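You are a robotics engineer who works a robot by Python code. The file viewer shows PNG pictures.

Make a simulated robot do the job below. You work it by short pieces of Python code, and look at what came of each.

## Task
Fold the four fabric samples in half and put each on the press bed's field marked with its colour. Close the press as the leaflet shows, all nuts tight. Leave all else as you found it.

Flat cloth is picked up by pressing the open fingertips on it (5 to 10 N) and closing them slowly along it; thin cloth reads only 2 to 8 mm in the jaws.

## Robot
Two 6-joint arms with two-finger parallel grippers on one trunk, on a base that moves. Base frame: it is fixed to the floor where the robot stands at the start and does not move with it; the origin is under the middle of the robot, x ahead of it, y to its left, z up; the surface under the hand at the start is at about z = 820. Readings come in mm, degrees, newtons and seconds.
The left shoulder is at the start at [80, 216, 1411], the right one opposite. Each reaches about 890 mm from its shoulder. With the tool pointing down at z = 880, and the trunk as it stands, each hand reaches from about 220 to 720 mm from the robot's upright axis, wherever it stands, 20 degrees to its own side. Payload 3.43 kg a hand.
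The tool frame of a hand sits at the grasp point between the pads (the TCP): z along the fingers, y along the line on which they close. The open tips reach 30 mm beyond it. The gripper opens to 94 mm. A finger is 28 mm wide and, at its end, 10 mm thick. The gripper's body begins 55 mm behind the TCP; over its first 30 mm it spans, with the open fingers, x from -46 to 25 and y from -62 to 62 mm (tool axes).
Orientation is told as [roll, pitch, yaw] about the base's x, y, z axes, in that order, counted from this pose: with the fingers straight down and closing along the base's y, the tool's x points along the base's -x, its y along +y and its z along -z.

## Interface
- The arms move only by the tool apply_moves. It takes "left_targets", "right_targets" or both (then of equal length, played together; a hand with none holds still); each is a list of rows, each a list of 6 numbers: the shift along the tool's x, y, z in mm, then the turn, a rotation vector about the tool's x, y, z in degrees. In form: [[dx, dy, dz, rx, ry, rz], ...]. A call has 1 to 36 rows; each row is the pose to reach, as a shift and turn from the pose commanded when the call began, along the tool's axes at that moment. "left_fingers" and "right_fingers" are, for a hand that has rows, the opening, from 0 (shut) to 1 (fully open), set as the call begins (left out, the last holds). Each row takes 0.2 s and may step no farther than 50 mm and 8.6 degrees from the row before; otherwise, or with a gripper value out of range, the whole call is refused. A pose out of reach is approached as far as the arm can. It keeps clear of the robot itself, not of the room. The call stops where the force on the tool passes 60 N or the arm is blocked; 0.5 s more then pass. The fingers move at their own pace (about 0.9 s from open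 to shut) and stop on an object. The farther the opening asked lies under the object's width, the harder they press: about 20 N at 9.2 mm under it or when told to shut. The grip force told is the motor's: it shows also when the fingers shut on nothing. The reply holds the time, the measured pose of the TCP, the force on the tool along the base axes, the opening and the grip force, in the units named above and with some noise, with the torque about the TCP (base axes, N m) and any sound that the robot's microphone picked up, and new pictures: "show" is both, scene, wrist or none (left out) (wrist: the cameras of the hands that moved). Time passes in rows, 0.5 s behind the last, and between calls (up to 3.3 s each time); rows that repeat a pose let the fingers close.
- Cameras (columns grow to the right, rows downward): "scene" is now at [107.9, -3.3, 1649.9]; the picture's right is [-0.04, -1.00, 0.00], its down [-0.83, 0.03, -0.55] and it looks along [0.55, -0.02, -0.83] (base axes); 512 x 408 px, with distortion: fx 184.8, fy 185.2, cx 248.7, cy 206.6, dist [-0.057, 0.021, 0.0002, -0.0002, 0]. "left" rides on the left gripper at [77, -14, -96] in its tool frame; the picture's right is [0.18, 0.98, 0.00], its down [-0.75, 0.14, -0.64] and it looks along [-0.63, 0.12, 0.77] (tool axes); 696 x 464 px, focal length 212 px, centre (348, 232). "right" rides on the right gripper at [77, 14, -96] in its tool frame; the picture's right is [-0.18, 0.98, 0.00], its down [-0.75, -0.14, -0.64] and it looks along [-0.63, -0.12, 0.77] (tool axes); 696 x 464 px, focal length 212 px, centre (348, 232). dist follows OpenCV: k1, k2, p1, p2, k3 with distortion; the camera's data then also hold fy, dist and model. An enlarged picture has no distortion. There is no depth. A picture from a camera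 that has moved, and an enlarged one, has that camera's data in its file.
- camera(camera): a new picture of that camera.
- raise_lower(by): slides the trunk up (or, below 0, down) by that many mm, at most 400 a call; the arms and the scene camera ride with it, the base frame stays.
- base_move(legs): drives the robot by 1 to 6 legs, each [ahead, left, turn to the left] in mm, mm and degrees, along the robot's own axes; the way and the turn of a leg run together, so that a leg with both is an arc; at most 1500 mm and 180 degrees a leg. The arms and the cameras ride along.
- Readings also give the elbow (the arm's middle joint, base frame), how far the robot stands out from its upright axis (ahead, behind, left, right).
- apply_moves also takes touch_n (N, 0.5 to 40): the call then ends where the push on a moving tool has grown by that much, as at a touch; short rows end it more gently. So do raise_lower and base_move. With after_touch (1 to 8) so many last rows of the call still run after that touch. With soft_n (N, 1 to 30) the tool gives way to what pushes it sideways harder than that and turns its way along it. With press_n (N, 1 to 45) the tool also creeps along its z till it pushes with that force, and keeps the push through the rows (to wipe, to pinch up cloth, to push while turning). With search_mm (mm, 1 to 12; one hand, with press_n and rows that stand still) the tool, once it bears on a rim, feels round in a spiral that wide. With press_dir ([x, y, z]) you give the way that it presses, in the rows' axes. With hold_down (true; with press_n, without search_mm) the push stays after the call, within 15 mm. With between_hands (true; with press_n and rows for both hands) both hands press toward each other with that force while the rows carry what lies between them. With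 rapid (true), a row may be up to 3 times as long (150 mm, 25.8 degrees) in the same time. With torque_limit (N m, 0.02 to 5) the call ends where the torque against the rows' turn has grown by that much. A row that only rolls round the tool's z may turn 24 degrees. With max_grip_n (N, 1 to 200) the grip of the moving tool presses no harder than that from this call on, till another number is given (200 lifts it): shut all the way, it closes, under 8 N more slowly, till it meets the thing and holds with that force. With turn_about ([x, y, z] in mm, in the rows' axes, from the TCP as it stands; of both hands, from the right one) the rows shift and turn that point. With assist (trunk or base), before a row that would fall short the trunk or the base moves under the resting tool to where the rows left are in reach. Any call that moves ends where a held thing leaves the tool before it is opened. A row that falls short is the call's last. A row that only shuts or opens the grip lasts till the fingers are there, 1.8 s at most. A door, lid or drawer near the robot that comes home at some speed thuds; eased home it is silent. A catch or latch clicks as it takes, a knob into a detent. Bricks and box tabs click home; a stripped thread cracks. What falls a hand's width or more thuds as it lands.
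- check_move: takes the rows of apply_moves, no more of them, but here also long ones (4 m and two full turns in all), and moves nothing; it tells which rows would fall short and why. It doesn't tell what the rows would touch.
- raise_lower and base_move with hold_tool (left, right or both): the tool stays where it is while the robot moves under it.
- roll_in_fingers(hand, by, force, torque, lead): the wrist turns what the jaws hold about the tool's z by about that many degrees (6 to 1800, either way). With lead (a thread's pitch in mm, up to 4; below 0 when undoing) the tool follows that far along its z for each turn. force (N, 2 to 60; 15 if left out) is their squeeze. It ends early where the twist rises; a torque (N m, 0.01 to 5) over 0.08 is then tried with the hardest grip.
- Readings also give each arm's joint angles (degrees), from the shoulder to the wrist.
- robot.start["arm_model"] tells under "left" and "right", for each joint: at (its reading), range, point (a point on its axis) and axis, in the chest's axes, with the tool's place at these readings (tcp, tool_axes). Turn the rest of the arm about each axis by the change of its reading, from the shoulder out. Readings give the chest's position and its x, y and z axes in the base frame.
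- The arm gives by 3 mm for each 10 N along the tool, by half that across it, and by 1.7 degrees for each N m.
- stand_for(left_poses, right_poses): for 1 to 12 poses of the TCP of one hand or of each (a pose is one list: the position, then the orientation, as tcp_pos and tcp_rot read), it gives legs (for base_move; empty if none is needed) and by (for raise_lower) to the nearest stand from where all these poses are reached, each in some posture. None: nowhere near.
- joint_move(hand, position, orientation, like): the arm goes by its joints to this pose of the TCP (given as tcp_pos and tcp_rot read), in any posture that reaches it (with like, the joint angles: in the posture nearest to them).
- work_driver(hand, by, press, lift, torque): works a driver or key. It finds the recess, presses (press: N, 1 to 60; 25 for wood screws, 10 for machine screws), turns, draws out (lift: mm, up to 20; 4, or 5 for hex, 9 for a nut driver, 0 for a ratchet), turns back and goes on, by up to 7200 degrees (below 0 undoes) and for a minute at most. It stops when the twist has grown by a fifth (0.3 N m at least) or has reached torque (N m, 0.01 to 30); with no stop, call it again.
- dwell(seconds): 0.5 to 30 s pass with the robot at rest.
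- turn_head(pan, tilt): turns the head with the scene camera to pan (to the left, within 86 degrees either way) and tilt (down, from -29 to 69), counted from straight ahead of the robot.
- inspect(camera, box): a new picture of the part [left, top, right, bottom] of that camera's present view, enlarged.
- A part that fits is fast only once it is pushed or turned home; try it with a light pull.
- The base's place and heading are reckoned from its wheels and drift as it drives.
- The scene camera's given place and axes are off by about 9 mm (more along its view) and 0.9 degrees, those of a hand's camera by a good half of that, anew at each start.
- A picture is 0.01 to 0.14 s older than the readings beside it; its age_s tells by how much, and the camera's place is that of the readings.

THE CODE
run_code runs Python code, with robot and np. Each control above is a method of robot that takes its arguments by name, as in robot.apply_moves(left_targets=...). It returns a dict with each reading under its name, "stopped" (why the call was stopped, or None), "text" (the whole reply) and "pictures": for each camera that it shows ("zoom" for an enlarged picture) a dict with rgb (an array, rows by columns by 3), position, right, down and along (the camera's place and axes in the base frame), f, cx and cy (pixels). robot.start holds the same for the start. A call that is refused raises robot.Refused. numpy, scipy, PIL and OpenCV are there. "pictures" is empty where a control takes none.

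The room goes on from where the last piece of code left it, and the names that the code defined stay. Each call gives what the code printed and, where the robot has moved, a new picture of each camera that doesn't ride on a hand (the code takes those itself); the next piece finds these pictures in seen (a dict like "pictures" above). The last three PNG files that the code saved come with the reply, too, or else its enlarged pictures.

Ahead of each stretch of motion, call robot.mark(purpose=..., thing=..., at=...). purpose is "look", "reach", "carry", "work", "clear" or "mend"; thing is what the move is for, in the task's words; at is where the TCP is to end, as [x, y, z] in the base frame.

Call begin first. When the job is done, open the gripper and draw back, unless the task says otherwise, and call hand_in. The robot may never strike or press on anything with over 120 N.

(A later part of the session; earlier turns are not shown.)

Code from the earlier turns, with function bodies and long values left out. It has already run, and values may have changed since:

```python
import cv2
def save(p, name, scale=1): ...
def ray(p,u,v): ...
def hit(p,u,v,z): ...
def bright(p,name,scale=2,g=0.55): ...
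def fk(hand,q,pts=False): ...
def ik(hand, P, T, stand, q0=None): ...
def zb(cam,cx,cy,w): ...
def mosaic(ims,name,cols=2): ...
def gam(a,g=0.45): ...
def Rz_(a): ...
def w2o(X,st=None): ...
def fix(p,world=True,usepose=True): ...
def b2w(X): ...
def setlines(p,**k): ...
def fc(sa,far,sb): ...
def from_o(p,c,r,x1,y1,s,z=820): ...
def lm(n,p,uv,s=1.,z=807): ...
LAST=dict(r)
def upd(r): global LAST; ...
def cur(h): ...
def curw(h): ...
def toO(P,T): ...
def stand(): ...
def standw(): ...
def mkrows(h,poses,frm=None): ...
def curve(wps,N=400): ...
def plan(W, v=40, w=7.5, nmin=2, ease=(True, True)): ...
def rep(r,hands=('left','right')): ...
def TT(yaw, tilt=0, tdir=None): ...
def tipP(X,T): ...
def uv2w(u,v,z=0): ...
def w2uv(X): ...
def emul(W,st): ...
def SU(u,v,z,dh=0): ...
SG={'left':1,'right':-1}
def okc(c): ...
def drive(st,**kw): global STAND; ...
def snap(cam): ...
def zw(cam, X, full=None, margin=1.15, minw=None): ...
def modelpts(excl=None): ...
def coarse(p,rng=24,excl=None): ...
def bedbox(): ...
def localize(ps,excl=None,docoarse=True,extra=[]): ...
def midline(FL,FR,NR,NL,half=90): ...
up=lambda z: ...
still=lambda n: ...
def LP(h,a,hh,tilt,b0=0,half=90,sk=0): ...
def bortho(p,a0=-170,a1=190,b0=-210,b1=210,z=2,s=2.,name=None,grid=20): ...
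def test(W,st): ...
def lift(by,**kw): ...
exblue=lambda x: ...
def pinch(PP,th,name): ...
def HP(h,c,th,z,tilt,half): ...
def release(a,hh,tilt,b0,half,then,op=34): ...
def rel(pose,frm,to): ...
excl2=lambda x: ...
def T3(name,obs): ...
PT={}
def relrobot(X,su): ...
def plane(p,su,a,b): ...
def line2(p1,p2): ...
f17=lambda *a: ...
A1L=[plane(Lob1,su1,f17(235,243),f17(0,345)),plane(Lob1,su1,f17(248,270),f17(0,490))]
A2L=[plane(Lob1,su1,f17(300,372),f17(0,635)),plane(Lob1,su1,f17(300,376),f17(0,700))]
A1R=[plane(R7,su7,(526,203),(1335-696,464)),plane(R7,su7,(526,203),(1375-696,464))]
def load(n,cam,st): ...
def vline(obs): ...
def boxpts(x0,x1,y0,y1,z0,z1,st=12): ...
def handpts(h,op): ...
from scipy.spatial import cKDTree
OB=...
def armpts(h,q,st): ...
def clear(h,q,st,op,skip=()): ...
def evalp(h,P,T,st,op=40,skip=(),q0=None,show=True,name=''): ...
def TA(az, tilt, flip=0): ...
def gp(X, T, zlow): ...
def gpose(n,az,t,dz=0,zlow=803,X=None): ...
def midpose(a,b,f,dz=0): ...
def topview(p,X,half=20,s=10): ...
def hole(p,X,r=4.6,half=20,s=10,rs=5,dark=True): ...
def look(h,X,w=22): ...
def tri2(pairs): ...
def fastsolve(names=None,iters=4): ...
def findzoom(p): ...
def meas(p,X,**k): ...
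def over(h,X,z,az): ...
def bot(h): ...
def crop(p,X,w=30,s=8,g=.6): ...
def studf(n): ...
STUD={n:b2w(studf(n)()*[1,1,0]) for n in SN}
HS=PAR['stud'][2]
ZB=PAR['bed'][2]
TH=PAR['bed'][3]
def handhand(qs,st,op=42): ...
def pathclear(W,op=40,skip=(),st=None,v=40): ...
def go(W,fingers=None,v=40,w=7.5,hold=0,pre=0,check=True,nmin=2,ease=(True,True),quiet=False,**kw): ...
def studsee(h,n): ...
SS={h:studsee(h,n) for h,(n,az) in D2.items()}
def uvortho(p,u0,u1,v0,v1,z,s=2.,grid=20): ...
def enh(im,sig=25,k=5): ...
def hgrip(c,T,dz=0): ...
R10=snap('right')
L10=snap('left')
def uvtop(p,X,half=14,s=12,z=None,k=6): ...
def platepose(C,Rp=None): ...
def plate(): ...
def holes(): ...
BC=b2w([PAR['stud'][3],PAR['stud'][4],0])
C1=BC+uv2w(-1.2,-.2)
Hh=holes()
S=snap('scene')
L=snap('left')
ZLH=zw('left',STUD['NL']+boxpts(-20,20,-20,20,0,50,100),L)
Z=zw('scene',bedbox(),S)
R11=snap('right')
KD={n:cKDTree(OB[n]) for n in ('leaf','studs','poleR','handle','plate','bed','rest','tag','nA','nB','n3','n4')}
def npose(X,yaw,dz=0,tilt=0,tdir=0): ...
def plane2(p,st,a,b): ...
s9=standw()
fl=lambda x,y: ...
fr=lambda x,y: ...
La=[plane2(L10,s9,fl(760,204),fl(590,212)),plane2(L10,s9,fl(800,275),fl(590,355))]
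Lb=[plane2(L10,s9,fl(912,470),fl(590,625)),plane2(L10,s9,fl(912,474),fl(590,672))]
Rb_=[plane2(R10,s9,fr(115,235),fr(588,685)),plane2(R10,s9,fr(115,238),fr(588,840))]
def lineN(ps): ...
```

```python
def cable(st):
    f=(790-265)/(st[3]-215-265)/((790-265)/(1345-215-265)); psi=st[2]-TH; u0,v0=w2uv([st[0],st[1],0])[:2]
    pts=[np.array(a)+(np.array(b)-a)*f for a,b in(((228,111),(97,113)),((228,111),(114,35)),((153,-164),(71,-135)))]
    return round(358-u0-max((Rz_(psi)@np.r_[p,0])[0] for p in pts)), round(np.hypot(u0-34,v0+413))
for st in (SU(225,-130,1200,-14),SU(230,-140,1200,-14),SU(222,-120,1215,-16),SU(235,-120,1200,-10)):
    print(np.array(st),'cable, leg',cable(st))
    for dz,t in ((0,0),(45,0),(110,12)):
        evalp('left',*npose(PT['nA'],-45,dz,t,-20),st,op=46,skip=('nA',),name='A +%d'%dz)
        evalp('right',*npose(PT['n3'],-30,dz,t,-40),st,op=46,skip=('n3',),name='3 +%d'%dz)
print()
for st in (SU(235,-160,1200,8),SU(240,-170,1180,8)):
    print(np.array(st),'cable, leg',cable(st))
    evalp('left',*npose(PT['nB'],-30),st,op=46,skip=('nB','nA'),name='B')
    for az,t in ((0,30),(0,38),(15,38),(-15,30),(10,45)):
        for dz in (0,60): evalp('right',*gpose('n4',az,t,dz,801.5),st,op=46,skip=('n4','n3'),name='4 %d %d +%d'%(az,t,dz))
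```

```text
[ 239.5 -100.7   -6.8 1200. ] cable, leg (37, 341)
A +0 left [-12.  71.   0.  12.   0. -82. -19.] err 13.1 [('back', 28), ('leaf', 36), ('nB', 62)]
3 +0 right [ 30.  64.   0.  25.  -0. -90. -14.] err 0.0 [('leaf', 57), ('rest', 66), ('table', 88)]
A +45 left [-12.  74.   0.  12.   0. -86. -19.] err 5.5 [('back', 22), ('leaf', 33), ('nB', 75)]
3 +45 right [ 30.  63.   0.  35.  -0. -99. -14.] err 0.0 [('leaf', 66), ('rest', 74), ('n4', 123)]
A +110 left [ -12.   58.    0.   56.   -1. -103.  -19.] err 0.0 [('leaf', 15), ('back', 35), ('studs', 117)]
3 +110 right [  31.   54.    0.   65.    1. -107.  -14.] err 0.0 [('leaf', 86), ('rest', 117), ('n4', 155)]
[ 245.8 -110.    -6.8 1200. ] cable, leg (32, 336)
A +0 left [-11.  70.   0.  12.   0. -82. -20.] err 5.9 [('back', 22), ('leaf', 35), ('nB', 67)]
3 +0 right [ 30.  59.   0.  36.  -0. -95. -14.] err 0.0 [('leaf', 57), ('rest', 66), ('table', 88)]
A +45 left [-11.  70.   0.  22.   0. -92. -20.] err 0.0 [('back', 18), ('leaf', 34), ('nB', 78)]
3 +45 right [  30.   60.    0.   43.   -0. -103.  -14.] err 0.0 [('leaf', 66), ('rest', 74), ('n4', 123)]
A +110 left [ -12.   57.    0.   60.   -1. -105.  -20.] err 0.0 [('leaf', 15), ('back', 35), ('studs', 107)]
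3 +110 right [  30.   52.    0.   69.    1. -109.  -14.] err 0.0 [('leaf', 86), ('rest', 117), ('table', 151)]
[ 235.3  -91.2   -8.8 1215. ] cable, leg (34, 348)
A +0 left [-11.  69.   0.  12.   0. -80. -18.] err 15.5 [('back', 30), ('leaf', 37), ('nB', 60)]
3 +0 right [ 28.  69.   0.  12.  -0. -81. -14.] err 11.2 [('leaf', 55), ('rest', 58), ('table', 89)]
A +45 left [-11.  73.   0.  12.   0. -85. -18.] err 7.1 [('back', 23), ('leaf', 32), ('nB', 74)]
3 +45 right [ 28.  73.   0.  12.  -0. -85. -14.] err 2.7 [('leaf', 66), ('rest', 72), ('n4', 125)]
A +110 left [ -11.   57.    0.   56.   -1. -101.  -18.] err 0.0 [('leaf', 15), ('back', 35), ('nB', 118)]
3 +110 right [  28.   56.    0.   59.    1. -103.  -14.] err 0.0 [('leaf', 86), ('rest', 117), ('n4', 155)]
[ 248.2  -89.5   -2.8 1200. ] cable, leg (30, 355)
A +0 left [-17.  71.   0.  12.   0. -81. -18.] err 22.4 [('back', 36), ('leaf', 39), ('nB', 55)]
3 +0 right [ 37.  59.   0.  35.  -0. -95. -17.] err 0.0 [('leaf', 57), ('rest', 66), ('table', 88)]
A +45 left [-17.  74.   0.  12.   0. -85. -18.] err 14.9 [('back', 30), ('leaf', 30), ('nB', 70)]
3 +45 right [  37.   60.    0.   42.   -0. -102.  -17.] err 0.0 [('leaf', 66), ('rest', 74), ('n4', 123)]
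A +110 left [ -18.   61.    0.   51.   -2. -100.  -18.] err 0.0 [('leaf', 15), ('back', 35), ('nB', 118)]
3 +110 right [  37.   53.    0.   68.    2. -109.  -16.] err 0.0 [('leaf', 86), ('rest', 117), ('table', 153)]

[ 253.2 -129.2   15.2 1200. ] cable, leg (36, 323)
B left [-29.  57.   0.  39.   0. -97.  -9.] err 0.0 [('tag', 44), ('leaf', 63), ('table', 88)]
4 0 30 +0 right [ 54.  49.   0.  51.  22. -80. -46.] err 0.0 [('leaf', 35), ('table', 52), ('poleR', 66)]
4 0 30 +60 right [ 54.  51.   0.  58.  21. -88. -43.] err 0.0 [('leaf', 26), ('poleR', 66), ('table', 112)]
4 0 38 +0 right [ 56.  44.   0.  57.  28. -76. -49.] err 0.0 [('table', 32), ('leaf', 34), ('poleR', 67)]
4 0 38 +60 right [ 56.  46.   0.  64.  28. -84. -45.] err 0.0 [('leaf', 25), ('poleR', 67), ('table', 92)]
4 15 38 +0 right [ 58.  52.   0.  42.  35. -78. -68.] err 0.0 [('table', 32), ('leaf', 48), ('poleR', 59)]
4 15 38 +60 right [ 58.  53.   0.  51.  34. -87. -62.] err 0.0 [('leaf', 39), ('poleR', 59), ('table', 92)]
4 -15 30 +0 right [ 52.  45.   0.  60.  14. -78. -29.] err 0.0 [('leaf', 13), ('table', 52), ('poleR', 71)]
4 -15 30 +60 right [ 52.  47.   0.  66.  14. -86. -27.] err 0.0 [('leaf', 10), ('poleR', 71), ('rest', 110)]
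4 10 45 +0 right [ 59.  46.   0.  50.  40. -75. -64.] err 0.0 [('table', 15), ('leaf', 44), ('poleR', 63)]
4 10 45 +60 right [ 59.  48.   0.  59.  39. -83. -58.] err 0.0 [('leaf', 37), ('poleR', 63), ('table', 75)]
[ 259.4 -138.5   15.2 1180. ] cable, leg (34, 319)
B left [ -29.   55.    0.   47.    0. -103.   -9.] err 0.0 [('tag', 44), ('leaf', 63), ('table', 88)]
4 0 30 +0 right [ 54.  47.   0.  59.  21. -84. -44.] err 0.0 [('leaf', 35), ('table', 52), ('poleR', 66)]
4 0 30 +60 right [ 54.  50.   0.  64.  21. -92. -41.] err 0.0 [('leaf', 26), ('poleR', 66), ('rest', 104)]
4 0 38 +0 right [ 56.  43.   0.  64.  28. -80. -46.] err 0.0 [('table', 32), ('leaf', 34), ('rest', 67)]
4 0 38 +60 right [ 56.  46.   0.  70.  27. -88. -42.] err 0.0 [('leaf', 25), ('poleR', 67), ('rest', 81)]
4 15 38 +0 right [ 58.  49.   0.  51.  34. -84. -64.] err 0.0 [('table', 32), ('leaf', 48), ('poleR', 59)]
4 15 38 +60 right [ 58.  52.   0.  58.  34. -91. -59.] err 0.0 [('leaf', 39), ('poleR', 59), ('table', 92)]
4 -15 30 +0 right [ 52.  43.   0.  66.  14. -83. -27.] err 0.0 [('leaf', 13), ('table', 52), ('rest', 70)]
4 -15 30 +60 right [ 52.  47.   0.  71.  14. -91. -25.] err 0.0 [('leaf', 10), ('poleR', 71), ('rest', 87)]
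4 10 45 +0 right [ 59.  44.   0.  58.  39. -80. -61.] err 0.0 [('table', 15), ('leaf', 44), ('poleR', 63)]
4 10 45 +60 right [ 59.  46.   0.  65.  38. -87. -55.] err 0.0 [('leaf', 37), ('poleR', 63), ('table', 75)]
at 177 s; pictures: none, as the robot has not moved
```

```python
def drivecheck(Q,a,b,op=46,skip=(),n=6):
    worst={h:{} for h in Q}
    for f in np.linspace(0,1,n):
        st=tuple(np.array(a)*(1-f)+np.array(b)*f)
        for h in Q:
            for k,c in clear(h,Q[h],st,op,skip).items():
                if c<worst[h].get(k,(1e9,))[0]: worst[h][k]=(round(c),round(f,1))
    for h in Q: print(' drive',h,sorted(worst[h].items(),key=lambda x:x[1])[:4])
stX=SU(238,-148,1190,-16); print(cable(stX))
N1={'left':('nA',-45),'right':('n3',-30)}
pre={'left':npose(PT['nA']+uv2w(-15,12),-45,105,12,-55),'right':npose(PT['n3']+uv2w(-10,10),-30,100,10,-45)}
Q={}
for h,(n,yaw) in N1.items():
    for dz in (0,40): evalp(h,*npose(PT[n],yaw,dz),stX,op=46,skip=(n,),name=n+' +%d'%dz)
    Q[h]=evalp(h,*pre[h],stX,name='pre')[0]
s=standw(); drivecheck(Q,(*s[:3],1190),stX)
print(emul({h:[pre[h],npose(PT[n],yaw,40),npose(PT[n],yaw,0)] for h,(n,yaw) in N1.items()},stX)['text'])
Pr,Tr=curw('right'); e={h:rel(pre[h],stX,s) for h in SG}
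W={'left':[midpose(curw('left'),e['left'],.1,5),midpose(curw('left'),e['left'],.55,10),e['left']],'right':[(Pr-55*Tr[:,2],Tr),midpose((Pr+up(80),Tr),e['right'],.45,0),e['right']]}
pathclear(W,op=46,skip=('plate',)); print(emul(W,s)['text'])
```

```text
(23, 334)
nA +0 left [ -9.  60.   0.  35.   0. -96. -20.] err 0.0 [('back', 18), ('leaf', 35), ('nB', 71)]
nA +40 left [  -9.   61.    0.   41.    0. -102.  -20.] err 0.0 [('back', 18), ('leaf', 33), ('nB', 76)]
pre left [  -6.   52.    0.   72.    7. -113.  -20.] err 0.0 [('leaf', 34), ('back', 43), ('studs', 68)]
n3 +0 right [ 27.  57.   0.  42.  -0. -99. -13.] err 0.0 [('leaf', 57), ('rest', 66), ('table', 88)]
n3 +40 right [  27.   58.    0.   47.   -0. -105.  -13.] err 0.0 [('leaf', 65), ('rest', 72), ('n4', 122)]
pre right [  27.   51.    0.   73.   -0. -114.  -13.] err 0.0 [('leaf', 82), ('n3', 87), ('rest', 102)]
 drive left [('leaf', (34, np.float64(1.0))), ('back', (43, np.float64(1.0))), ('studs', (51, np.float64(0.0))), ('plate', (57, np.float64(0.0)))]
 drive right [('leaf', (82, np.float64(1.0))), ('n3', (87, np.float64(1.0))), ('rest', (89, np.float64(0.6))), ('studs', (116, np.float64(0.4)))]
left hand would fall short: row 1 (row 1: joint 5 at its end (1 is at the shoulder); short by 188.0 mm and 38.0 degrees; another posture of the arm reaches the last pose; with assist the robot looks for a place from which the rows are in reach)
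left 19 [('bed', (113, 0)), ('studs', (120, 5)), ('handle', (166, 6)), ('table', (176, 6))] [  -6.   52.    0.   72.    7. -113.  -20.]
right 19 [('handle', (12, 0)), ('bed', (61, 0)), ('studs', (138, 7)), ('table', (158, 0))] [  27.   51.    0.   73.   -0. -114.  -13.]
hand-hand (151, 2)
left hand would fall short: row 2, 3 (row 2: joint 5 at its end (1 is at the shoulder); short by 88.0 mm and 17.0 degrees; another posture of the arm reaches the last pose; with assist the robot looks for a place from which the rows are in reach)
right hand would fall short: row 2, 3 (row 2: joint 5 at its end (1 is at the shoulder); short by 106.0 mm and 26.0 degrees; another posture of the arm reaches the last pose; with assist the robot looks for a place from which the rows are in reach)
at 177 s; pictures: scene
```

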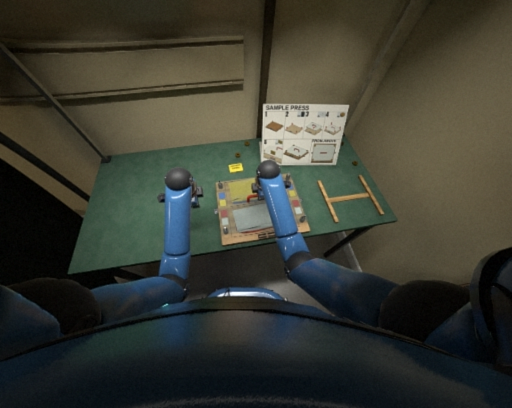

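```python
def fkw(h,q,st=None):
    st=st or standw(); P,T=fk(h,q); Rb=Rz_(st[2]); return Rb@P+np.array([st[0],st[1],st[3]]),Rb@T
def jway(h,a,b,fs=(.25,.5,.75),st=None,q0=None):
    st=st or standw(); qa=ik(h,*a,st,q0 if q0 is not None else LAST[h+'_joint angles'])[0]; qb=ik(h,*b,st,qa)[0]
    return [fkw(h,qa*(1-f)+qb*f,st) for f in fs]+[b]
pre={'left':npose(PT['nA']+uv2w(-15,12),-45,100,14,-50),'right':npose(PT['n3']+uv2w(-10,10),-30,98,13,-45)}
e={h:rel(pre[h],stX,s) for h in SG}
r1=(Pr-42*Tr[:,2],Tr); l0=curw('left')
lw=jway('left',l0,e['left'],(.1,.3,.55,.8))
W={'left':lw,'right':[r1]+jway('right',r1,e['right'],(.25,.5,.75))}
pathclear(W,op=46,skip=('plate',)); c=emul(W,s)['text']; print(c)
assert 'fall short' not in c
robot.mark(purpose='reach',thing='nuts (far one and near right one)',at=list(map(float,w2o(npose(PT['nA'],-45)[0]))))
r=go(W,fingers={'left':46,'right':46},pre=2,v=42,w=8)
S=snap('scene'); Z=zw('scene',bedbox(),S); save(Z,'a.png',1.6); Zpress=Z
```

```text
left 18 [('studs', (97, 7)), ('bed', (108, 1)), ('handle', (159, 6)), ('table', (170, 6))] [  -6.   49.    0.   75.    7. -111.  -20.]
right 18 [('handle', (12, 0)), ('bed', (62, 0)), ('studs', (99, 6)), ('table', (159, 0))] [  27.   48.    0.   77.   -0. -112.  -13.]
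hand-hand (152, 1)
every row is in reach
left w [ 726.7   30.2 1085.9] [ -1.3 -14.  -31.6] F [2.0, -0.4, 0.5] M [0.22, 0.12, -0.01] width 45.7 grip 0.1 q [-6.1, 49.4, 0.0, 74.8, 7.0, -111.6, -19.6]
right w [ 629.8 -591.1 1083. ] [ -3.7 -12.3 -16.4] F [-2.4, 1.2, 0.3] M [-0.29, -0.26, -0.13] width 45.7 grip 0.0 q [26.9, 48.3, 0.0, 76.7, -0.9, -112.1, -13.3]
  > left joints allow a turn about the tool's z of: [150.0, -190.0]
  > right joints allow a turn about the tool's z of: [180.0, -150.0]
  > stops so far: 2
at 183 s; pictures: scene, a.png
```

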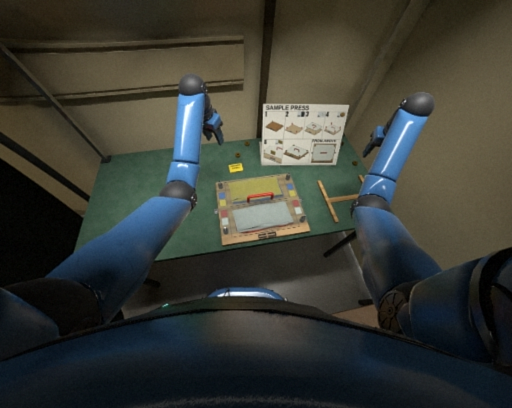

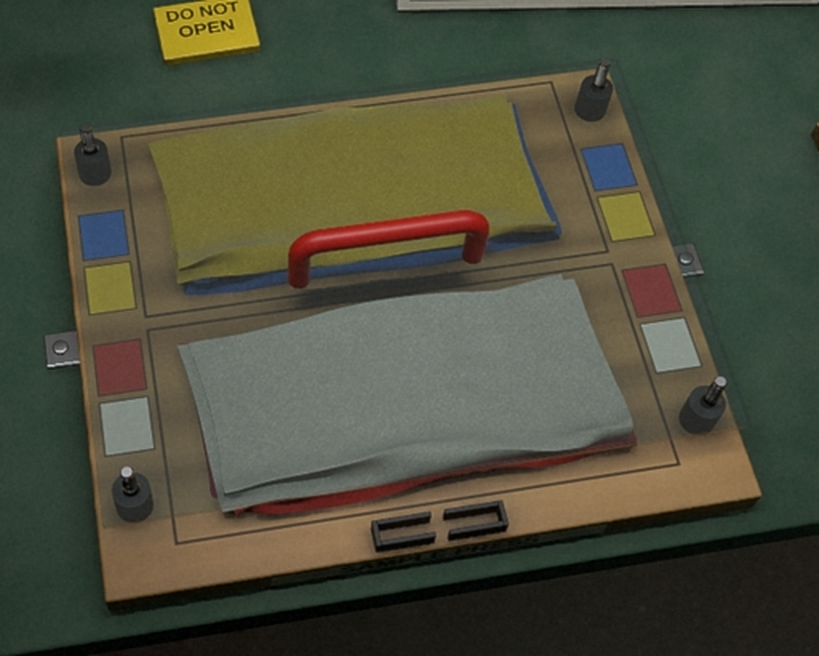

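```python
r=lift(1190-standw()[3])
r=drive(stX)
S=snap('scene'); Zs=zw('scene',bedbox(),S); L=snap('left');R=snap('right')
localize([Zs],excl=excl2)
ims=[]; M1={}
for h,(n,yaw) in N1.items():
    z=look(h,PT[n],24); M1[h],rr,sc,im=meas(z,PT[n],r=3.9,half=22); print(n,M1[h][1],M1[h][1]-PT[n],rr,round(sc,2)); ims+=[im]
mosaic(ims,'b.png'); mosaic([gam(L['rgb'],.7),gam(R['rgb'],.7)],'a.png')
print(cable(standw()))
```

```text
left w [726.9  30.6 932.1] [ -1.2 -14.  -31.6] F [0.6, -1.0, 0.4] M [0.23, 0.01, 0.1] width 45.7 grip 0.0 q [-6.1, 49.6, 0.0, 74.6, 7.0, -111.5, -19.7]
right w [ 629.1 -592.   929.1] [ -3.7 -12.4 -16.3] F [-1.5, 0.4, 0.6] M [-0.34, -0.16, 0.03] width 45.7 grip 0.0 q [27.0, 48.3, 0.0, 76.7, -0.9, -112.1, -13.4]
  > stops so far: 2
chest [12.2, -64.8, 1190.2]
left w [ 968.2 -101.9  931.8] [ -1.3 -14.  -37.8] F [-0.4, -0.7, 1.0] M [0.2, -0.08, 0.02] width 45.7 grip 0.0 q [-6.1, 49.5, 0.0, 74.6, 7.0, -111.5, -19.7]
right w [ 803.9 -709.5  928.3] [ -3.7 -12.3 -22.5] F [-1.1, 0.9, 0.5] M [-0.23, -0.17, 0.05] width 45.7 grip 0.0 q [26.9, 48.2, 0.0, 76.7, -0.9, -112.1, -13.3]
  > stops so far: 2
stand [ 255.9 -117.1   -8.9 1190.2] uv [ 239.2 -148.3    0. ] out [740.0, 360.0, 350.0, 540.0] [248.0, -122.3, -9.3]
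coarse (np.float64(41.088650122577015), np.int64(1), np.int64(0), np.float64(0.0))
lines [100] stand [6.4, 8.29, 0.51] rms [0.06]
nA [ 988.8 -115.   813.6] [0.6 0.1 0. ] 4.29 0.77
n3 [ 822.  -722.4  813.6] [ 1.8 -1.2  0. ] 4.29 0.71
(23, 334)
at 188 s; pictures: scene, b.png, a.png
```

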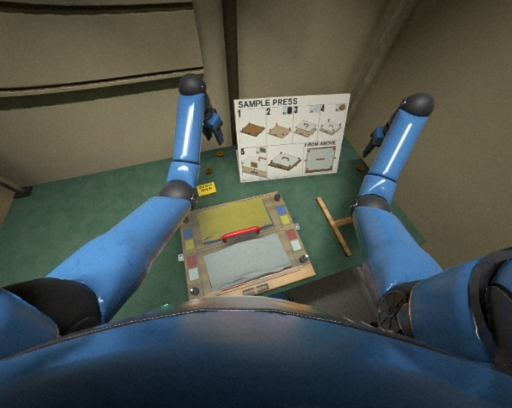

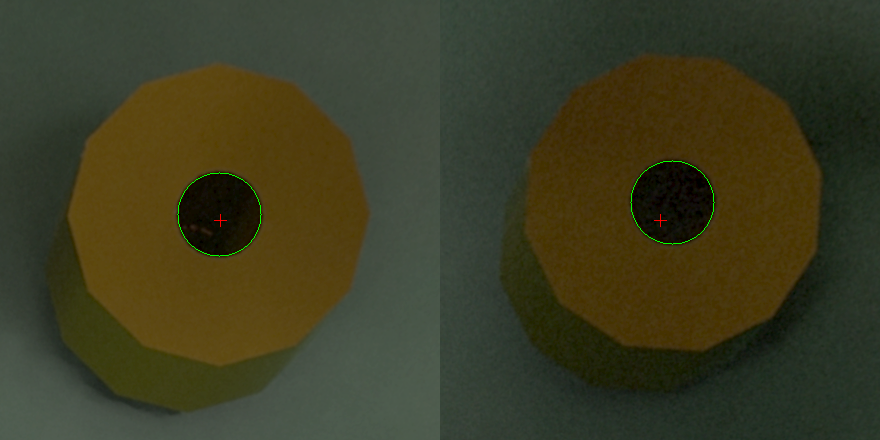

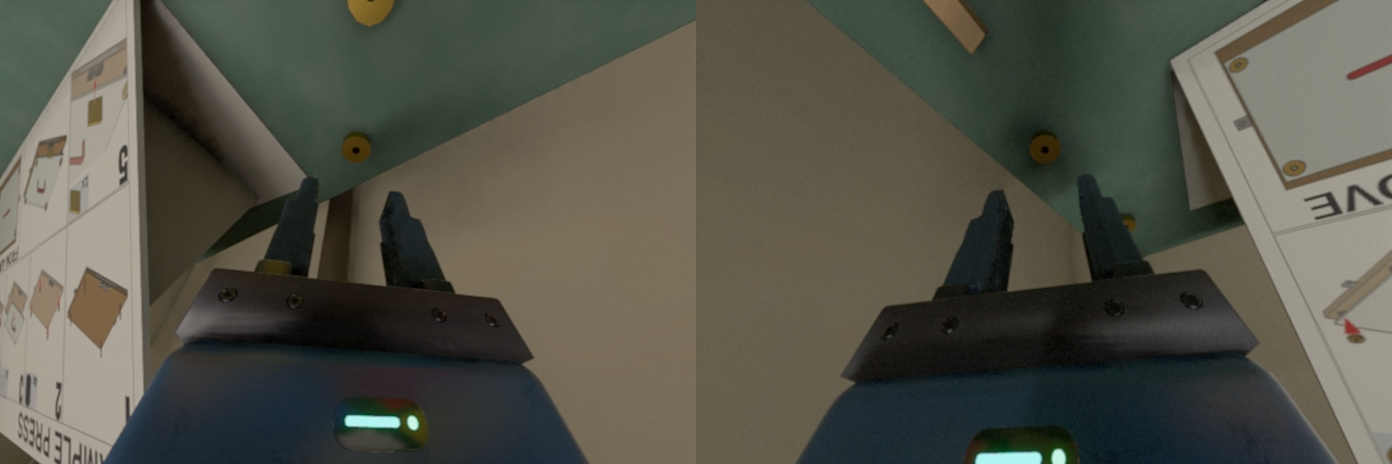

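```python
N1={'left':('nA',-45-TH),'right':('n3',-32-TH)}
W={h:[npose(M1[h][1],yaw,40),npose(M1[h][1],yaw,0)] for h,(n,yaw) in N1.items()}
pathclear(W,op=46,skip=('nA','n3'))
r=go(W,v=24)
ims=[]; XN={}
for h,(n,yaw) in N1.items():
    P,T=curw(h); m2=meas(look(h,M1[h][1],24),M1[h][1],r=4.2,half=22); X,e=tri2([M1[h],m2[0]]); XN[h]=X; print(h,X,e,m2[1:3],'in tool',T.T@(X-P),'at 813.6',T.T@(m2[0][1]-P)); ims+=[m2[3]]
mosaic(ims,'a.png')
```

```text
left 5 [('back', (14, 3)), ('leaf', (28, 1)), ('studs', (67, 0)), ('nB', (68, 4))] [ -9.  60.   0.  35.   0. -95. -27.]
right 5 [('leaf', (54, 4)), ('rest', (63, 4)), ('table', (88, 4)), ('n4', (110, 4))] [ 27.  58.   0.  41.  -0. -98.  -4.]
hand-hand (311, 2)
left w [ 989.1 -115.6  832.4] [  0.1   0.  -45. ] F [1.0, 0.8, -0.4] M [0.03, 0.03, 0.01] width 45.7 grip 0.0 q [-8.9, 60.1, 0.0, 35.8, -0.1, -95.8, -27.2]
right w [ 822.7 -722.9  832.2] [ -0.1  -0.  -32. ] F [-1.9, 0.0, 0.1] M [-0.12, -0.15, 0.11] width 45.7 grip 0.0 q [27.1, 57.7, 0.0, 40.7, -0.1, -98.4, -4.0]
  > left joints allow a turn about the tool's z of: [140.0, -200.0]
  > right joints allow a turn about the tool's z of: [170.0, -160.0]
  > stops so far: 2
left [ 994.  -118.2  804.1] [0.21, 0.21] (np.float64(4.2), np.float64(0.7339351030224507)) in tool [-5.3  1.6 28.3] at 813.6 [ 1.3  0.  18.8]
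right [ 822.2 -722.6  812.9] [0.19, 0.19] (np.float64(4.2), np.float64(0.7472039955967077)) in tool [ 0.6  0.1 19.3] at 813.6 [ 1.3  0.1 18.6]
at 190 s; pictures: scene, a.png
```

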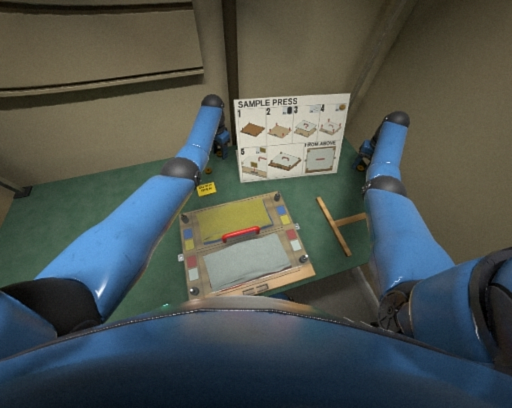

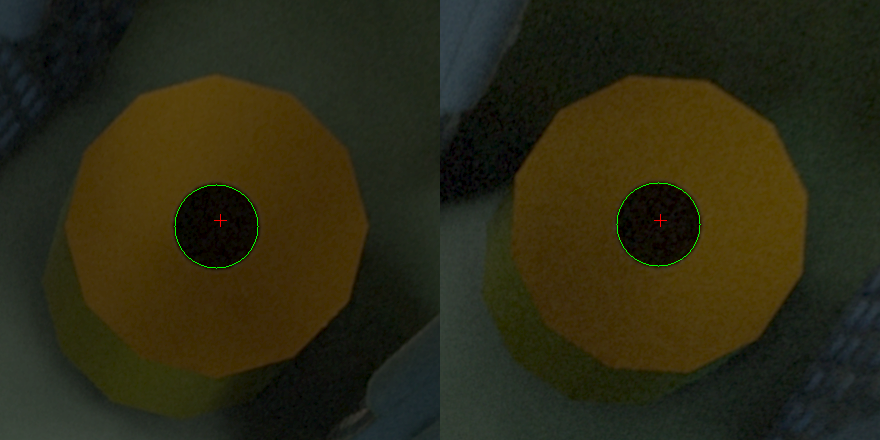

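```python
r=upd(robot.apply_moves(left_targets=[[1.4,0,0,0,0,0]],right_targets=[[1.2,0,0,0,0,0]]))
r=upd(robot.apply_moves(left_targets=still(2),right_targets=still(2),left_fingers=0,right_fingers=0)); rep(r)
def innut(h):
    P,T=curw(h); X=P+T@np.array([0,0,18.7]); z=look(h,X,24)
    # top view in the tool's own axes
    q=dict(fix(z,usepose=False)); A=np.diag([-1.,1,-1])@T.T
    q.update(position=A@(q['position']-P),right=A@q['right'],down=A@q['down'],along=A@q['along'])
    return z,q
def hole_q(q,X,r=4.2,half=22):
    global fix
    f0=fix; fix=lambda p,**k:p
    try: return hole(q,np.array(X,float),r=r,half=half)
    finally: fix=f0
ims=[]; NIN={}
for h in SG:
    z,q=innut(h); zt=curw(h)[0][2]-813.6; Y,rr,sc,im=hole_q(q,[0,0,-zt]); NIN[h]=np.array([-Y[0],Y[1],zt]); print(h,NIN[h],rr,sc); ims+=[im,cv2.resize(gam(z['rgb'],.6),(660,440))]
mosaic(ims,'a.png')
```

```text
left w [ 988.3 -114.4  831.8] [  0.1   0.  -45. ] F [0.7, -0.1, -0.3] M [0.07, 0.08, 0.06] width 29.2 grip 20.1 q [-8.8, 59.8, 0.0, 36.4, -0.1, -96.2, -27.3]
right w [ 822.3 -723.2  831. ] [ -0.1   0.1 -32. ] F [-2.6, 1.1, 0.2] M [-0.23, -0.18, -0.04] width 29.2 grip 19.9 q [27.2, 57.7, 0.0, 40.5, -0.1, -98.2, -4.1]
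  > left joints allow a turn about the tool's z of: [140.0, -200.0]
  > right joints allow a turn about the tool's z of: [170.0, -160.0]
  > stops so far: 2
left [-0.6  0.1 18.2] 4.2 0.7267216279580734
right [ 0.9 -0.3 17.4] 4.2 0.7260607873138171
at 192 s; pictures: scene, a.png
```

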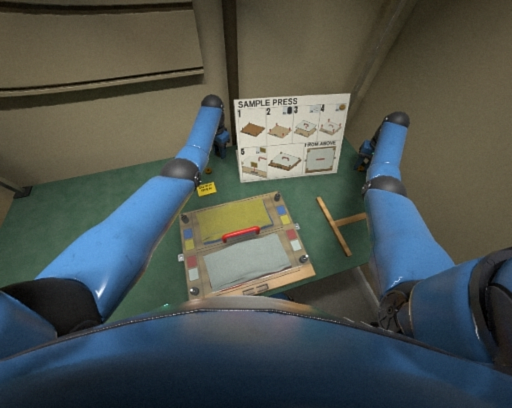

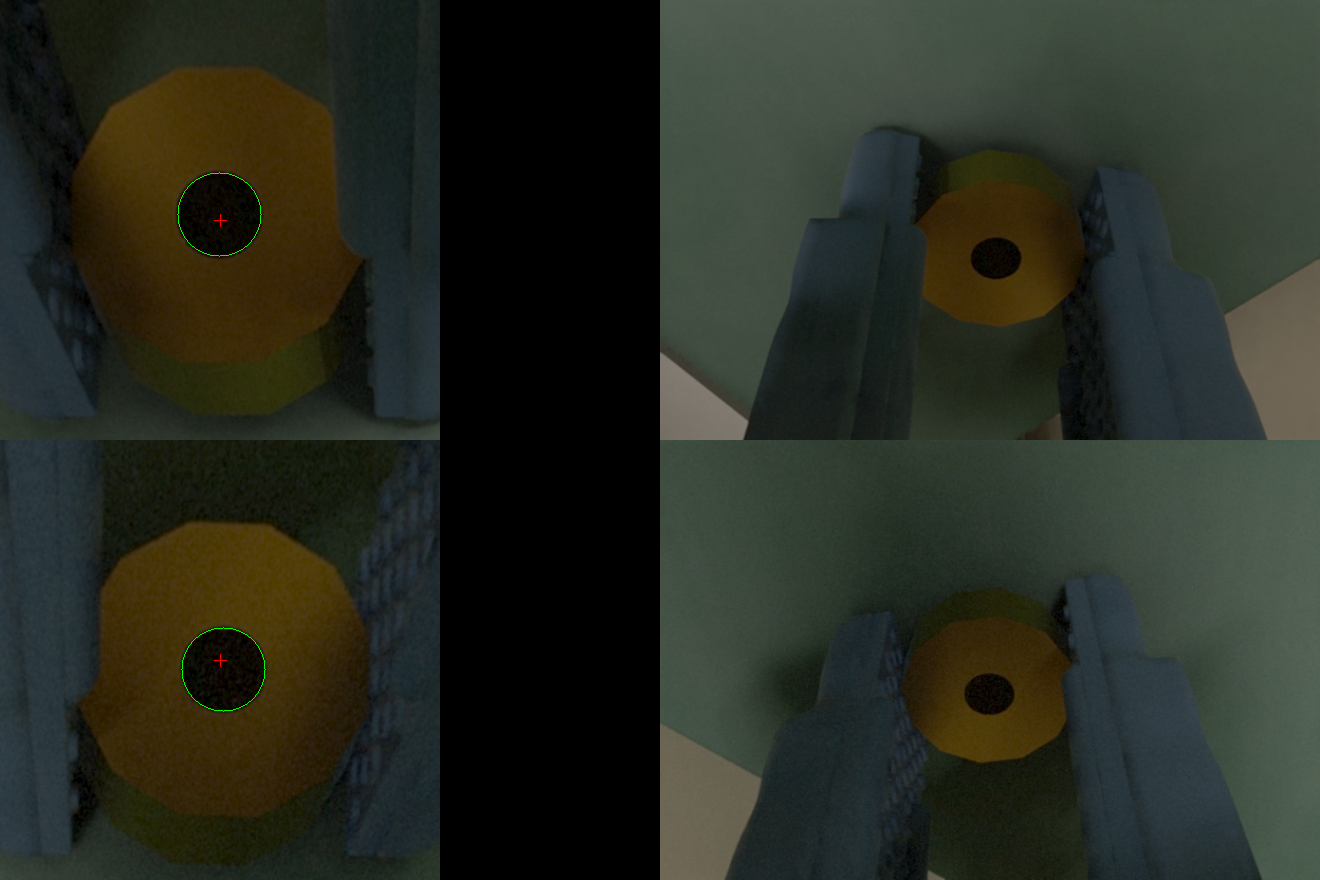

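```python
NIN['left'][0]=-.2
NB={'left':np.array([NIN['left'][0],0,32.4]),'right':np.array([NIN['right'][0]-.2,0,31.6])}
def nover(h,X,z,yaw):
    T=TT(TH+yaw); return np.array([X[0],X[1],z])-T@NB[h],T
def nbot(h): P,T=curw(h); return P+T@NB[h]
for n in ('nA','n3'): KD.pop(n)
stQ2=SU(140,-108,1190,-16); stQ2h=(*stQ2[:3],1400)
D3={'left':('FL',-30),'right':('FR',-20)}
print(emul({h:[nover(h,STUD[n],ZB+z,yaw) for z in (HS+40,HS+10,28)] for h,(n,yaw) in D3.items()},stQ2h)['text'])
for h,(n,yaw) in D3.items(): evalp(h,*nover(h,STUD[n],ZB+HS+10,yaw),stQ2h)
robot.mark(purpose='carry',thing='nuts to the far studs',at=list(map(float,w2o(nover('left',STUD['FL'],ZB+HS,-30)[0]))))
W={h:[(curw(h)[0]+up(45),curw(h)[1])] for h in SG}
Q={h:ik(h,*W[h][0],standw(),LAST[h+'_joint angles'])[0] for h in SG}; drivecheck(Q,standw(),stQ2,op=30)
r=go(W,v=25,quiet=True)
r=drive(stQ2)
r=lift(210)
S=snap('scene'); Zs=zw('scene',bedbox(),S)
localize([Zs],excl=excl2); bortho(Zs,name='a.png')
```

```text
every row is in reach
 left [  -3.   10.    0.   98.   -0. -109.  -11.] err 0.0 [('studs', 19), ('plate', 32), ('bed', 62)]
 right [  -9.   27.    0.   74.    0. -101.   13.] err 0.0 [('studs', 19), ('plate', 31), ('bed', 61)]
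 drive left [('back', (15, np.float64(0.0))), ('leaf', (25, np.float64(0.2))), ('nB', (33, np.float64(0.8))), ('tag', (51, np.float64(1.0)))]
 drive right [('rest', (32, np.float64(1.0))), ('leaf', (67, np.float64(0.0))), ('n4', (121, np.float64(0.0))), ('table', (131, np.float64(0.4)))]
left w [884.9 -85.2 876.2] [  0.1   0.1 -45. ] F [0.3, -1.0, -3.2] M [0.27, -0.04, 0.01] width 29.2 grip 20.2 q [-8.8, 60.5, 0.0, 42.9, -0.1, -103.4, -27.3]
right w [ 718.4 -693.9  875.4] [ -0.1   0.1 -32. ] F [-1.3, 1.8, 0.2] M [-0.47, -0.14, 0.0] width 29.2 grip 19.7 q [27.2, 58.6, 0.0, 46.7, -0.1, -105.3, -4.1]
  > stops so far: 2
stand [ 152.2  -88.7   -8.9 1190.2] uv [ 139.8 -107.1    0. ] out [770.0, 410.0, 360.0, 560.0] [143.7, -93.0, -9.3]
left w [ 885.2  -85.9 1085.6] [  0.1   0.  -45. ] F [-1.4, 0.1, -1.0] M [0.04, -0.18, 0.06] width 29.2 grip 19.9 q [-8.8, 60.6, 0.0, 42.7, -0.1, -103.3, -27.3]
right w [ 718.6 -693.9 1084.9] [ -0.1   0.1 -32. ] F [-1.5, 1.9, -1.0] M [-0.42, -0.07, 0.04] width 29.2 grip 20.1 q [27.2, 58.6, 0.0, 46.8, -0.1, -105.4, -4.1]
  > stops so far: 2
chest [145.0, -93.1, 1399.5]
coarse (np.float64(44.712204947331585), np.int64(-1), np.int64(0), np.float64(0.0))
lines [112] stand [7.36, 8.49, 0.59] rms [0.03]
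at 198 s; pictures: scene, a.png
```

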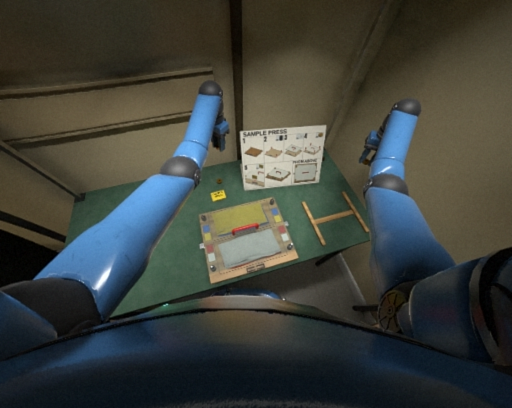

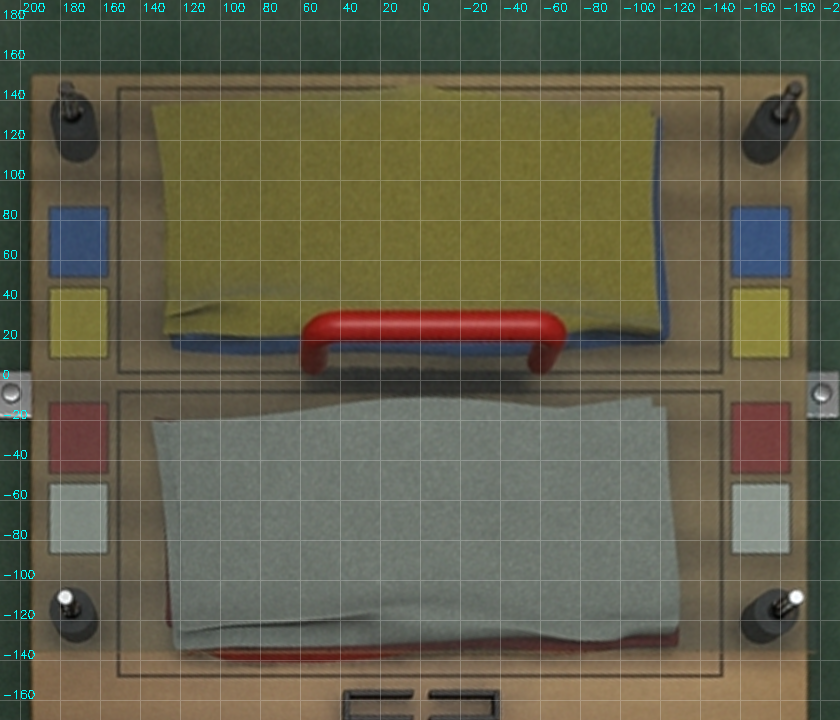

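```python
W={}
for h,(n,yaw) in D3.items():
    a=nover(h,STUD[n],ZB+HS+52,yaw); W[h]=jway(h,curw(h),a,(.33,.66))+[nover(h,STUD[n],ZB+HS+30,yaw)]
pathclear(W,op=30)
r=go(W,v=42)
L=snap('left');R=snap('right'); localize([L,R],excl=excl2,docoarse=False)
SS={h:studsee(h,n) for h,(n,az) in D3.items()}
mosaic([SS[h][1][0] for h in SG],'a.png'); mosaic([gam(zb(h,348,170,260)['rgb'],.6) for h in SG],'b.png')
```

```text
left 13 [('studs', (33, 12)), ('plate', (52, 12)), ('bed', (82, 12)), ('leaf', (111, 0))] [  -3.   11.    0.  101.   -0. -112.  -11.]
right 13 [('studs', (33, 12)), ('plate', (51, 12)), ('bed', (81, 12)), ('leaf', (117, 7))] [  -9.   27.    0.   77.    0. -104.   13.]
hand-hand (212, 11)
left hand would fall short: row 11 (row 11: joint 5 at its end (1 is at the shoulder); short by 29.0 mm and 2.0 degrees; another posture of the arm reaches the last pose; with assist the robot looks for a place from which the rows are in reach)
Traceback (most recent call last):
  File "code90", line 6, in <module>
    r=go(W,v=42)
  File "code65", line 9, in go
    if not okc(c): print(c['text']); raise RuntimeError('check failed')
                                     ^^^^^^^^^^^^^^^^^^^^^^^^^^^^^^^^^^
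RuntimeError: check failed
at 198 s; pictures: scene
```

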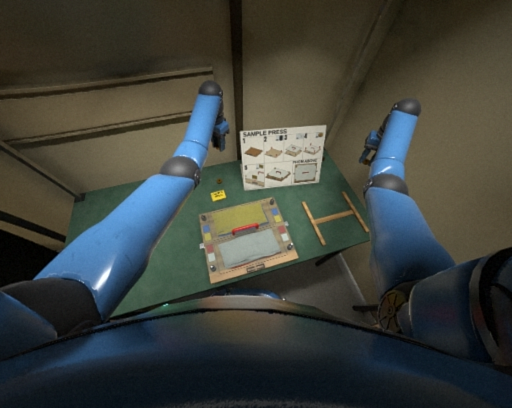

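```python
W={h:jway(h,curw(h),nover(h,STUD[n],ZB+HS+30,yaw),(.25,.5,.75)) for h,(n,yaw) in D3.items()}
pathclear(W,op=30)
r=go(W,v=42)
L=snap('left');R=snap('right'); localize([L,R],excl=excl2,docoarse=False)
SS={h:studsee(h,n) for h,(n,az) in D3.items()}
mosaic([SS[h][1][0] for h in SG],'a.png'); mosaic([gam(zb(h,348,170,260)['rgb'],.6) for h in SG],'b.png')
```

```text
left 13 [('studs', (33, 12)), ('plate', (52, 12)), ('bed', (82, 12)), ('leaf', (110, 0))] [  -3.   11.    0.  101.   -0. -112.  -11.]
right 13 [('studs', (33, 12)), ('plate', (51, 12)), ('bed', (81, 12)), ('leaf', (110, 8))] [  -9.   27.    0.   77.    0. -104.   13.]
hand-hand (212, 12)
left w [669.3  30.4 932.7] [ -0.1   0.1 -22.7] F [1.5, -1.0, 0.4] M [0.23, 0.21, 0.06] width 29.2 grip 20.0 q [-2.6, 11.0, 0.0, 101.4, 0.1, -112.5, -11.3]
right w [ 713.6 -312.2  931.1] [ -0.   -0.2 -12.8] F [-0.9, -0.4, -1.4] M [-0.07, -0.2, 0.09] width 29.2 grip 20.6 q [-9.0, 26.9, 0.0, 77.5, 0.0, -104.2, 13.0]
  > left joints allow a turn about the tool's z of: [160.0, -180.0]
  > right joints allow a turn about the tool's z of: [160.0, -180.0]
  > stops so far: 2
lines [26, 23] stand [7.38, 8.43, 0.58] rms [0.04, 0.54, 0.45]
at 201 s; pictures: scene, a.png, b.png
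```

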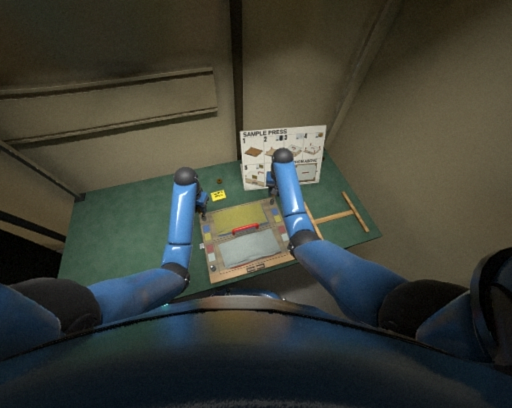

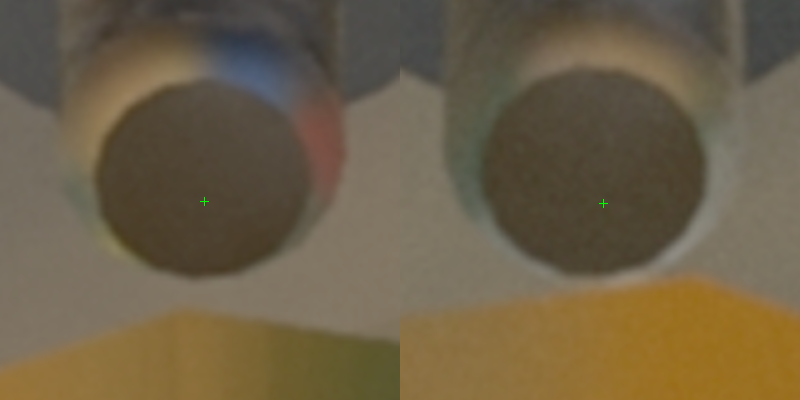

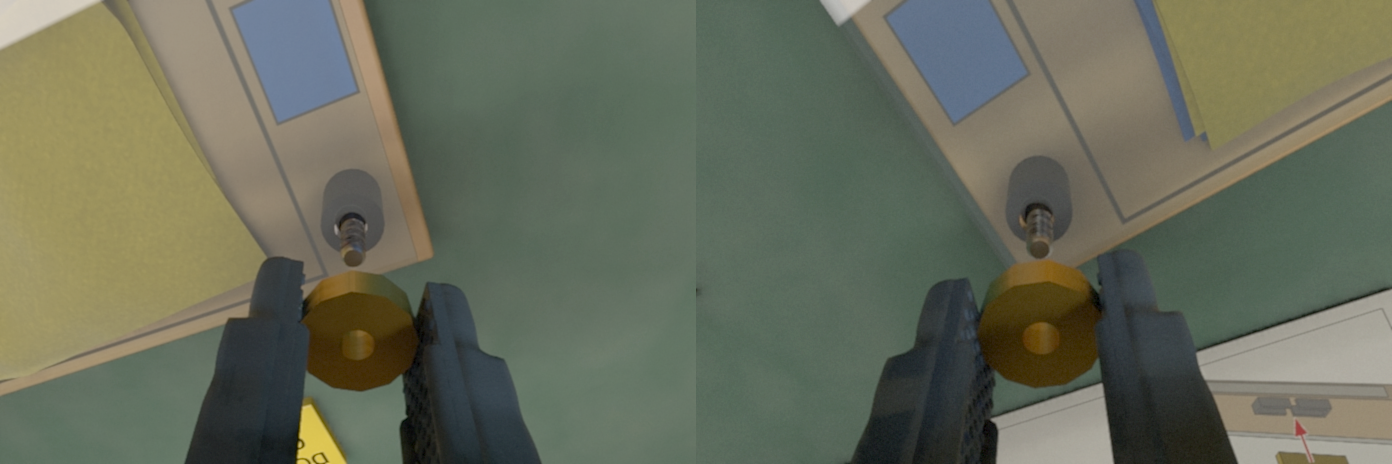

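```python
tg={}
for h,uv in (('left',(202,178)),('right',(195,171))):
    z,(im,(x0,y0,s))=SS[h]; tg[h]=hit(fix(z,usepose=False),x0+uv[0]/s,y0+uv[1]/s,ZB+HS); print(h,tg[h],STUD[D3[h][0]],nbot(h))
robot.mark(purpose='work',thing='nuts: set on the far studs and screw down',at=list(map(float,w2o(nover('left',STUD['FL'],ZB+30,-30)[0]))))
r=go({h:[nover(h,tg[h],ZB+HS+4,yaw)] for h,(n,yaw) in D3.items()},v=14); print([nbot(h)-tg[h] for h in SG])
r=go({h:[nover(h,tg[h],ZB+HS-8,yaw)] for h,(n,yaw) in D3.items()},v=2,touch_n=6); print([nbot(h)-tg[h] for h in SG])
mosaic([gam(zb(h,348,170,180)['rgb'],.6) for h in SG],'b.png')
```

```text
left [669.4  29.5 868.9] [669.9  29.  819.7] [669.5  30.3 900.3]
right [ 712.  -312.4  868.9] [ 713.1 -312.4  819.7] [ 713.  -312.2  899.5]
left w [668.7  29.6 905.4] [ -0.1   0.1 -22.8] F [0.2, -1.2, -1.4] M [0.21, -0.16, 0.1] width 29.2 grip 19.5 q [-2.7, 10.0, 0.0, 97.7, 0.1, -107.8, -11.3]
right w [ 712.4 -313.   904.9] [  0.   -0.2 -12.8] F [-1.1, 0.3, -0.7] M [-0.14, -0.03, 0.07] width 29.2 grip 19.9 q [-8.9, 26.4, 0.0, 73.6, 0.0, -99.8, 13.0]
  > left joints allow a turn about the tool's z of: [160.0, -180.0]
  > right joints allow a turn about the tool's z of: [160.0, -180.0]
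  > stops so far: 2
[array([-0.6, -0. ,  4.1]), array([-0.1, -0.5,  4.4])]
left w [669.2  29.6 893.9] [  0.2  -0.1 -22.8] F [0.7, -0.9, -0.7] M [0.23, 0.12, 0.15] width 29.2 grip 20.2 q [-2.8, 9.6, 0.0, 96.2, -0.2, -105.6, -11.2]
right w [ 712.9 -312.8  892.5] [  0.    0.3 -12.8] F [-0.7, 0.0, -1.0] M [-0.06, 0.07, 0.1] width 29.2 grip 20.0 q [-8.9, 26.7, 0.0, 70.9, 0.1, -97.9, 13.0]
  > left joints allow a turn about the tool's z of: [160.0, -180.0]
  > right joints allow a turn about the tool's z of: [160.0, -180.0]
  > stops so far: 2
[array([ 0.1,  0.1, -7.4]), array([ 0.1, -0.2, -8. ])]
at 204 s; pictures: scene, b.png
```

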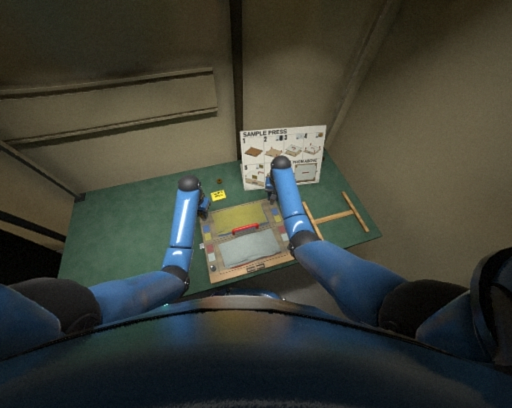

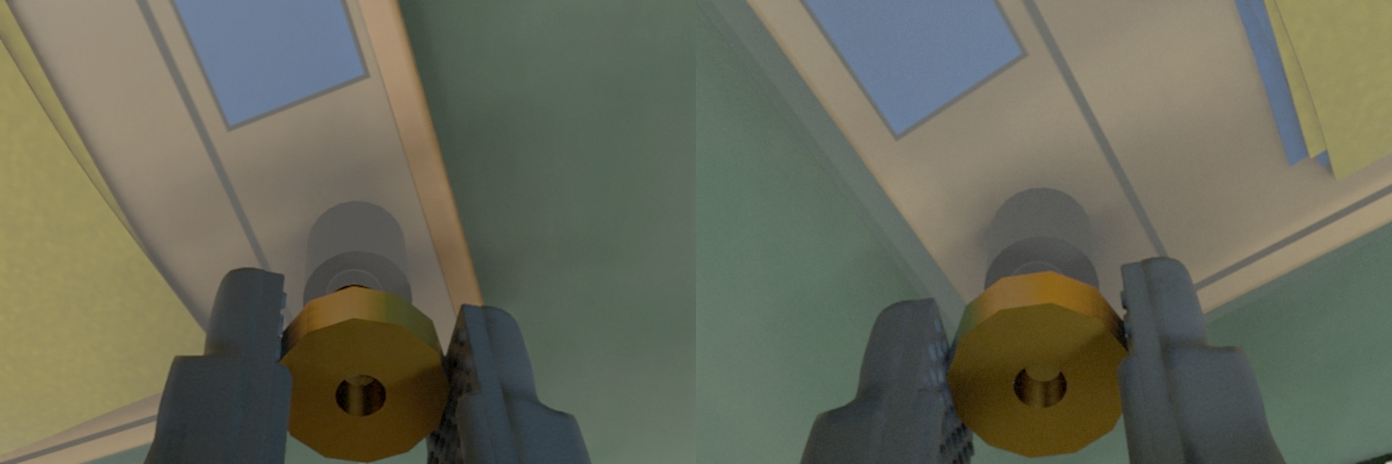

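```python
r=go({h:[nover(h,tg[h],ZB+HS-19,yaw)] for h,(n,yaw) in D3.items()},v=2,touch_n=6); print([nbot(h)-tg[h] for h in SG])
mosaic([gam(zb(h,348,170,180)['rgb'],.6) for h in SG],'b.png')
```

```text
STOPPED: stopped in row 7 (right hand): the force on the tool changed by as much as was asked; the commanded pose now lies on the row's line, as far along as the tool got
left w [669.3  29.5 885.3] [  0.2  -0.1 -22.7] F [1.8, -2.1, -0.7] M [0.18, -0.16, 0.04] width 29.2 grip 19.8 q [-2.8, 9.3, 0.0, 95.1, -0.2, -104.1, -11.2]
right w [ 713.1 -312.4  885.1] [  0.    0.2 -12.8] F [1.0, -0.1, -0.5] M [-0.31, -0.23, 0.14] width 29.2 grip 19.7 q [-9.0, 26.5, 0.0, 69.9, 0.0, -96.6, 13.0]
  > left joints allow a turn about the tool's z of: [160.0, -180.0]
  > right joints allow a turn about the tool's z of: [160.0, -180.0]
  > stops so far: 2
  > stopped in row 7 (right hand): the force on the tool changed by as much as was asked; the commanded pose now lies on the row's line, as far along as the tool got
[array([  0.2,  -0. , -16. ]), array([  0.3,   0.2, -15.4])]
at 206 s; pictures: scene, b.png
```

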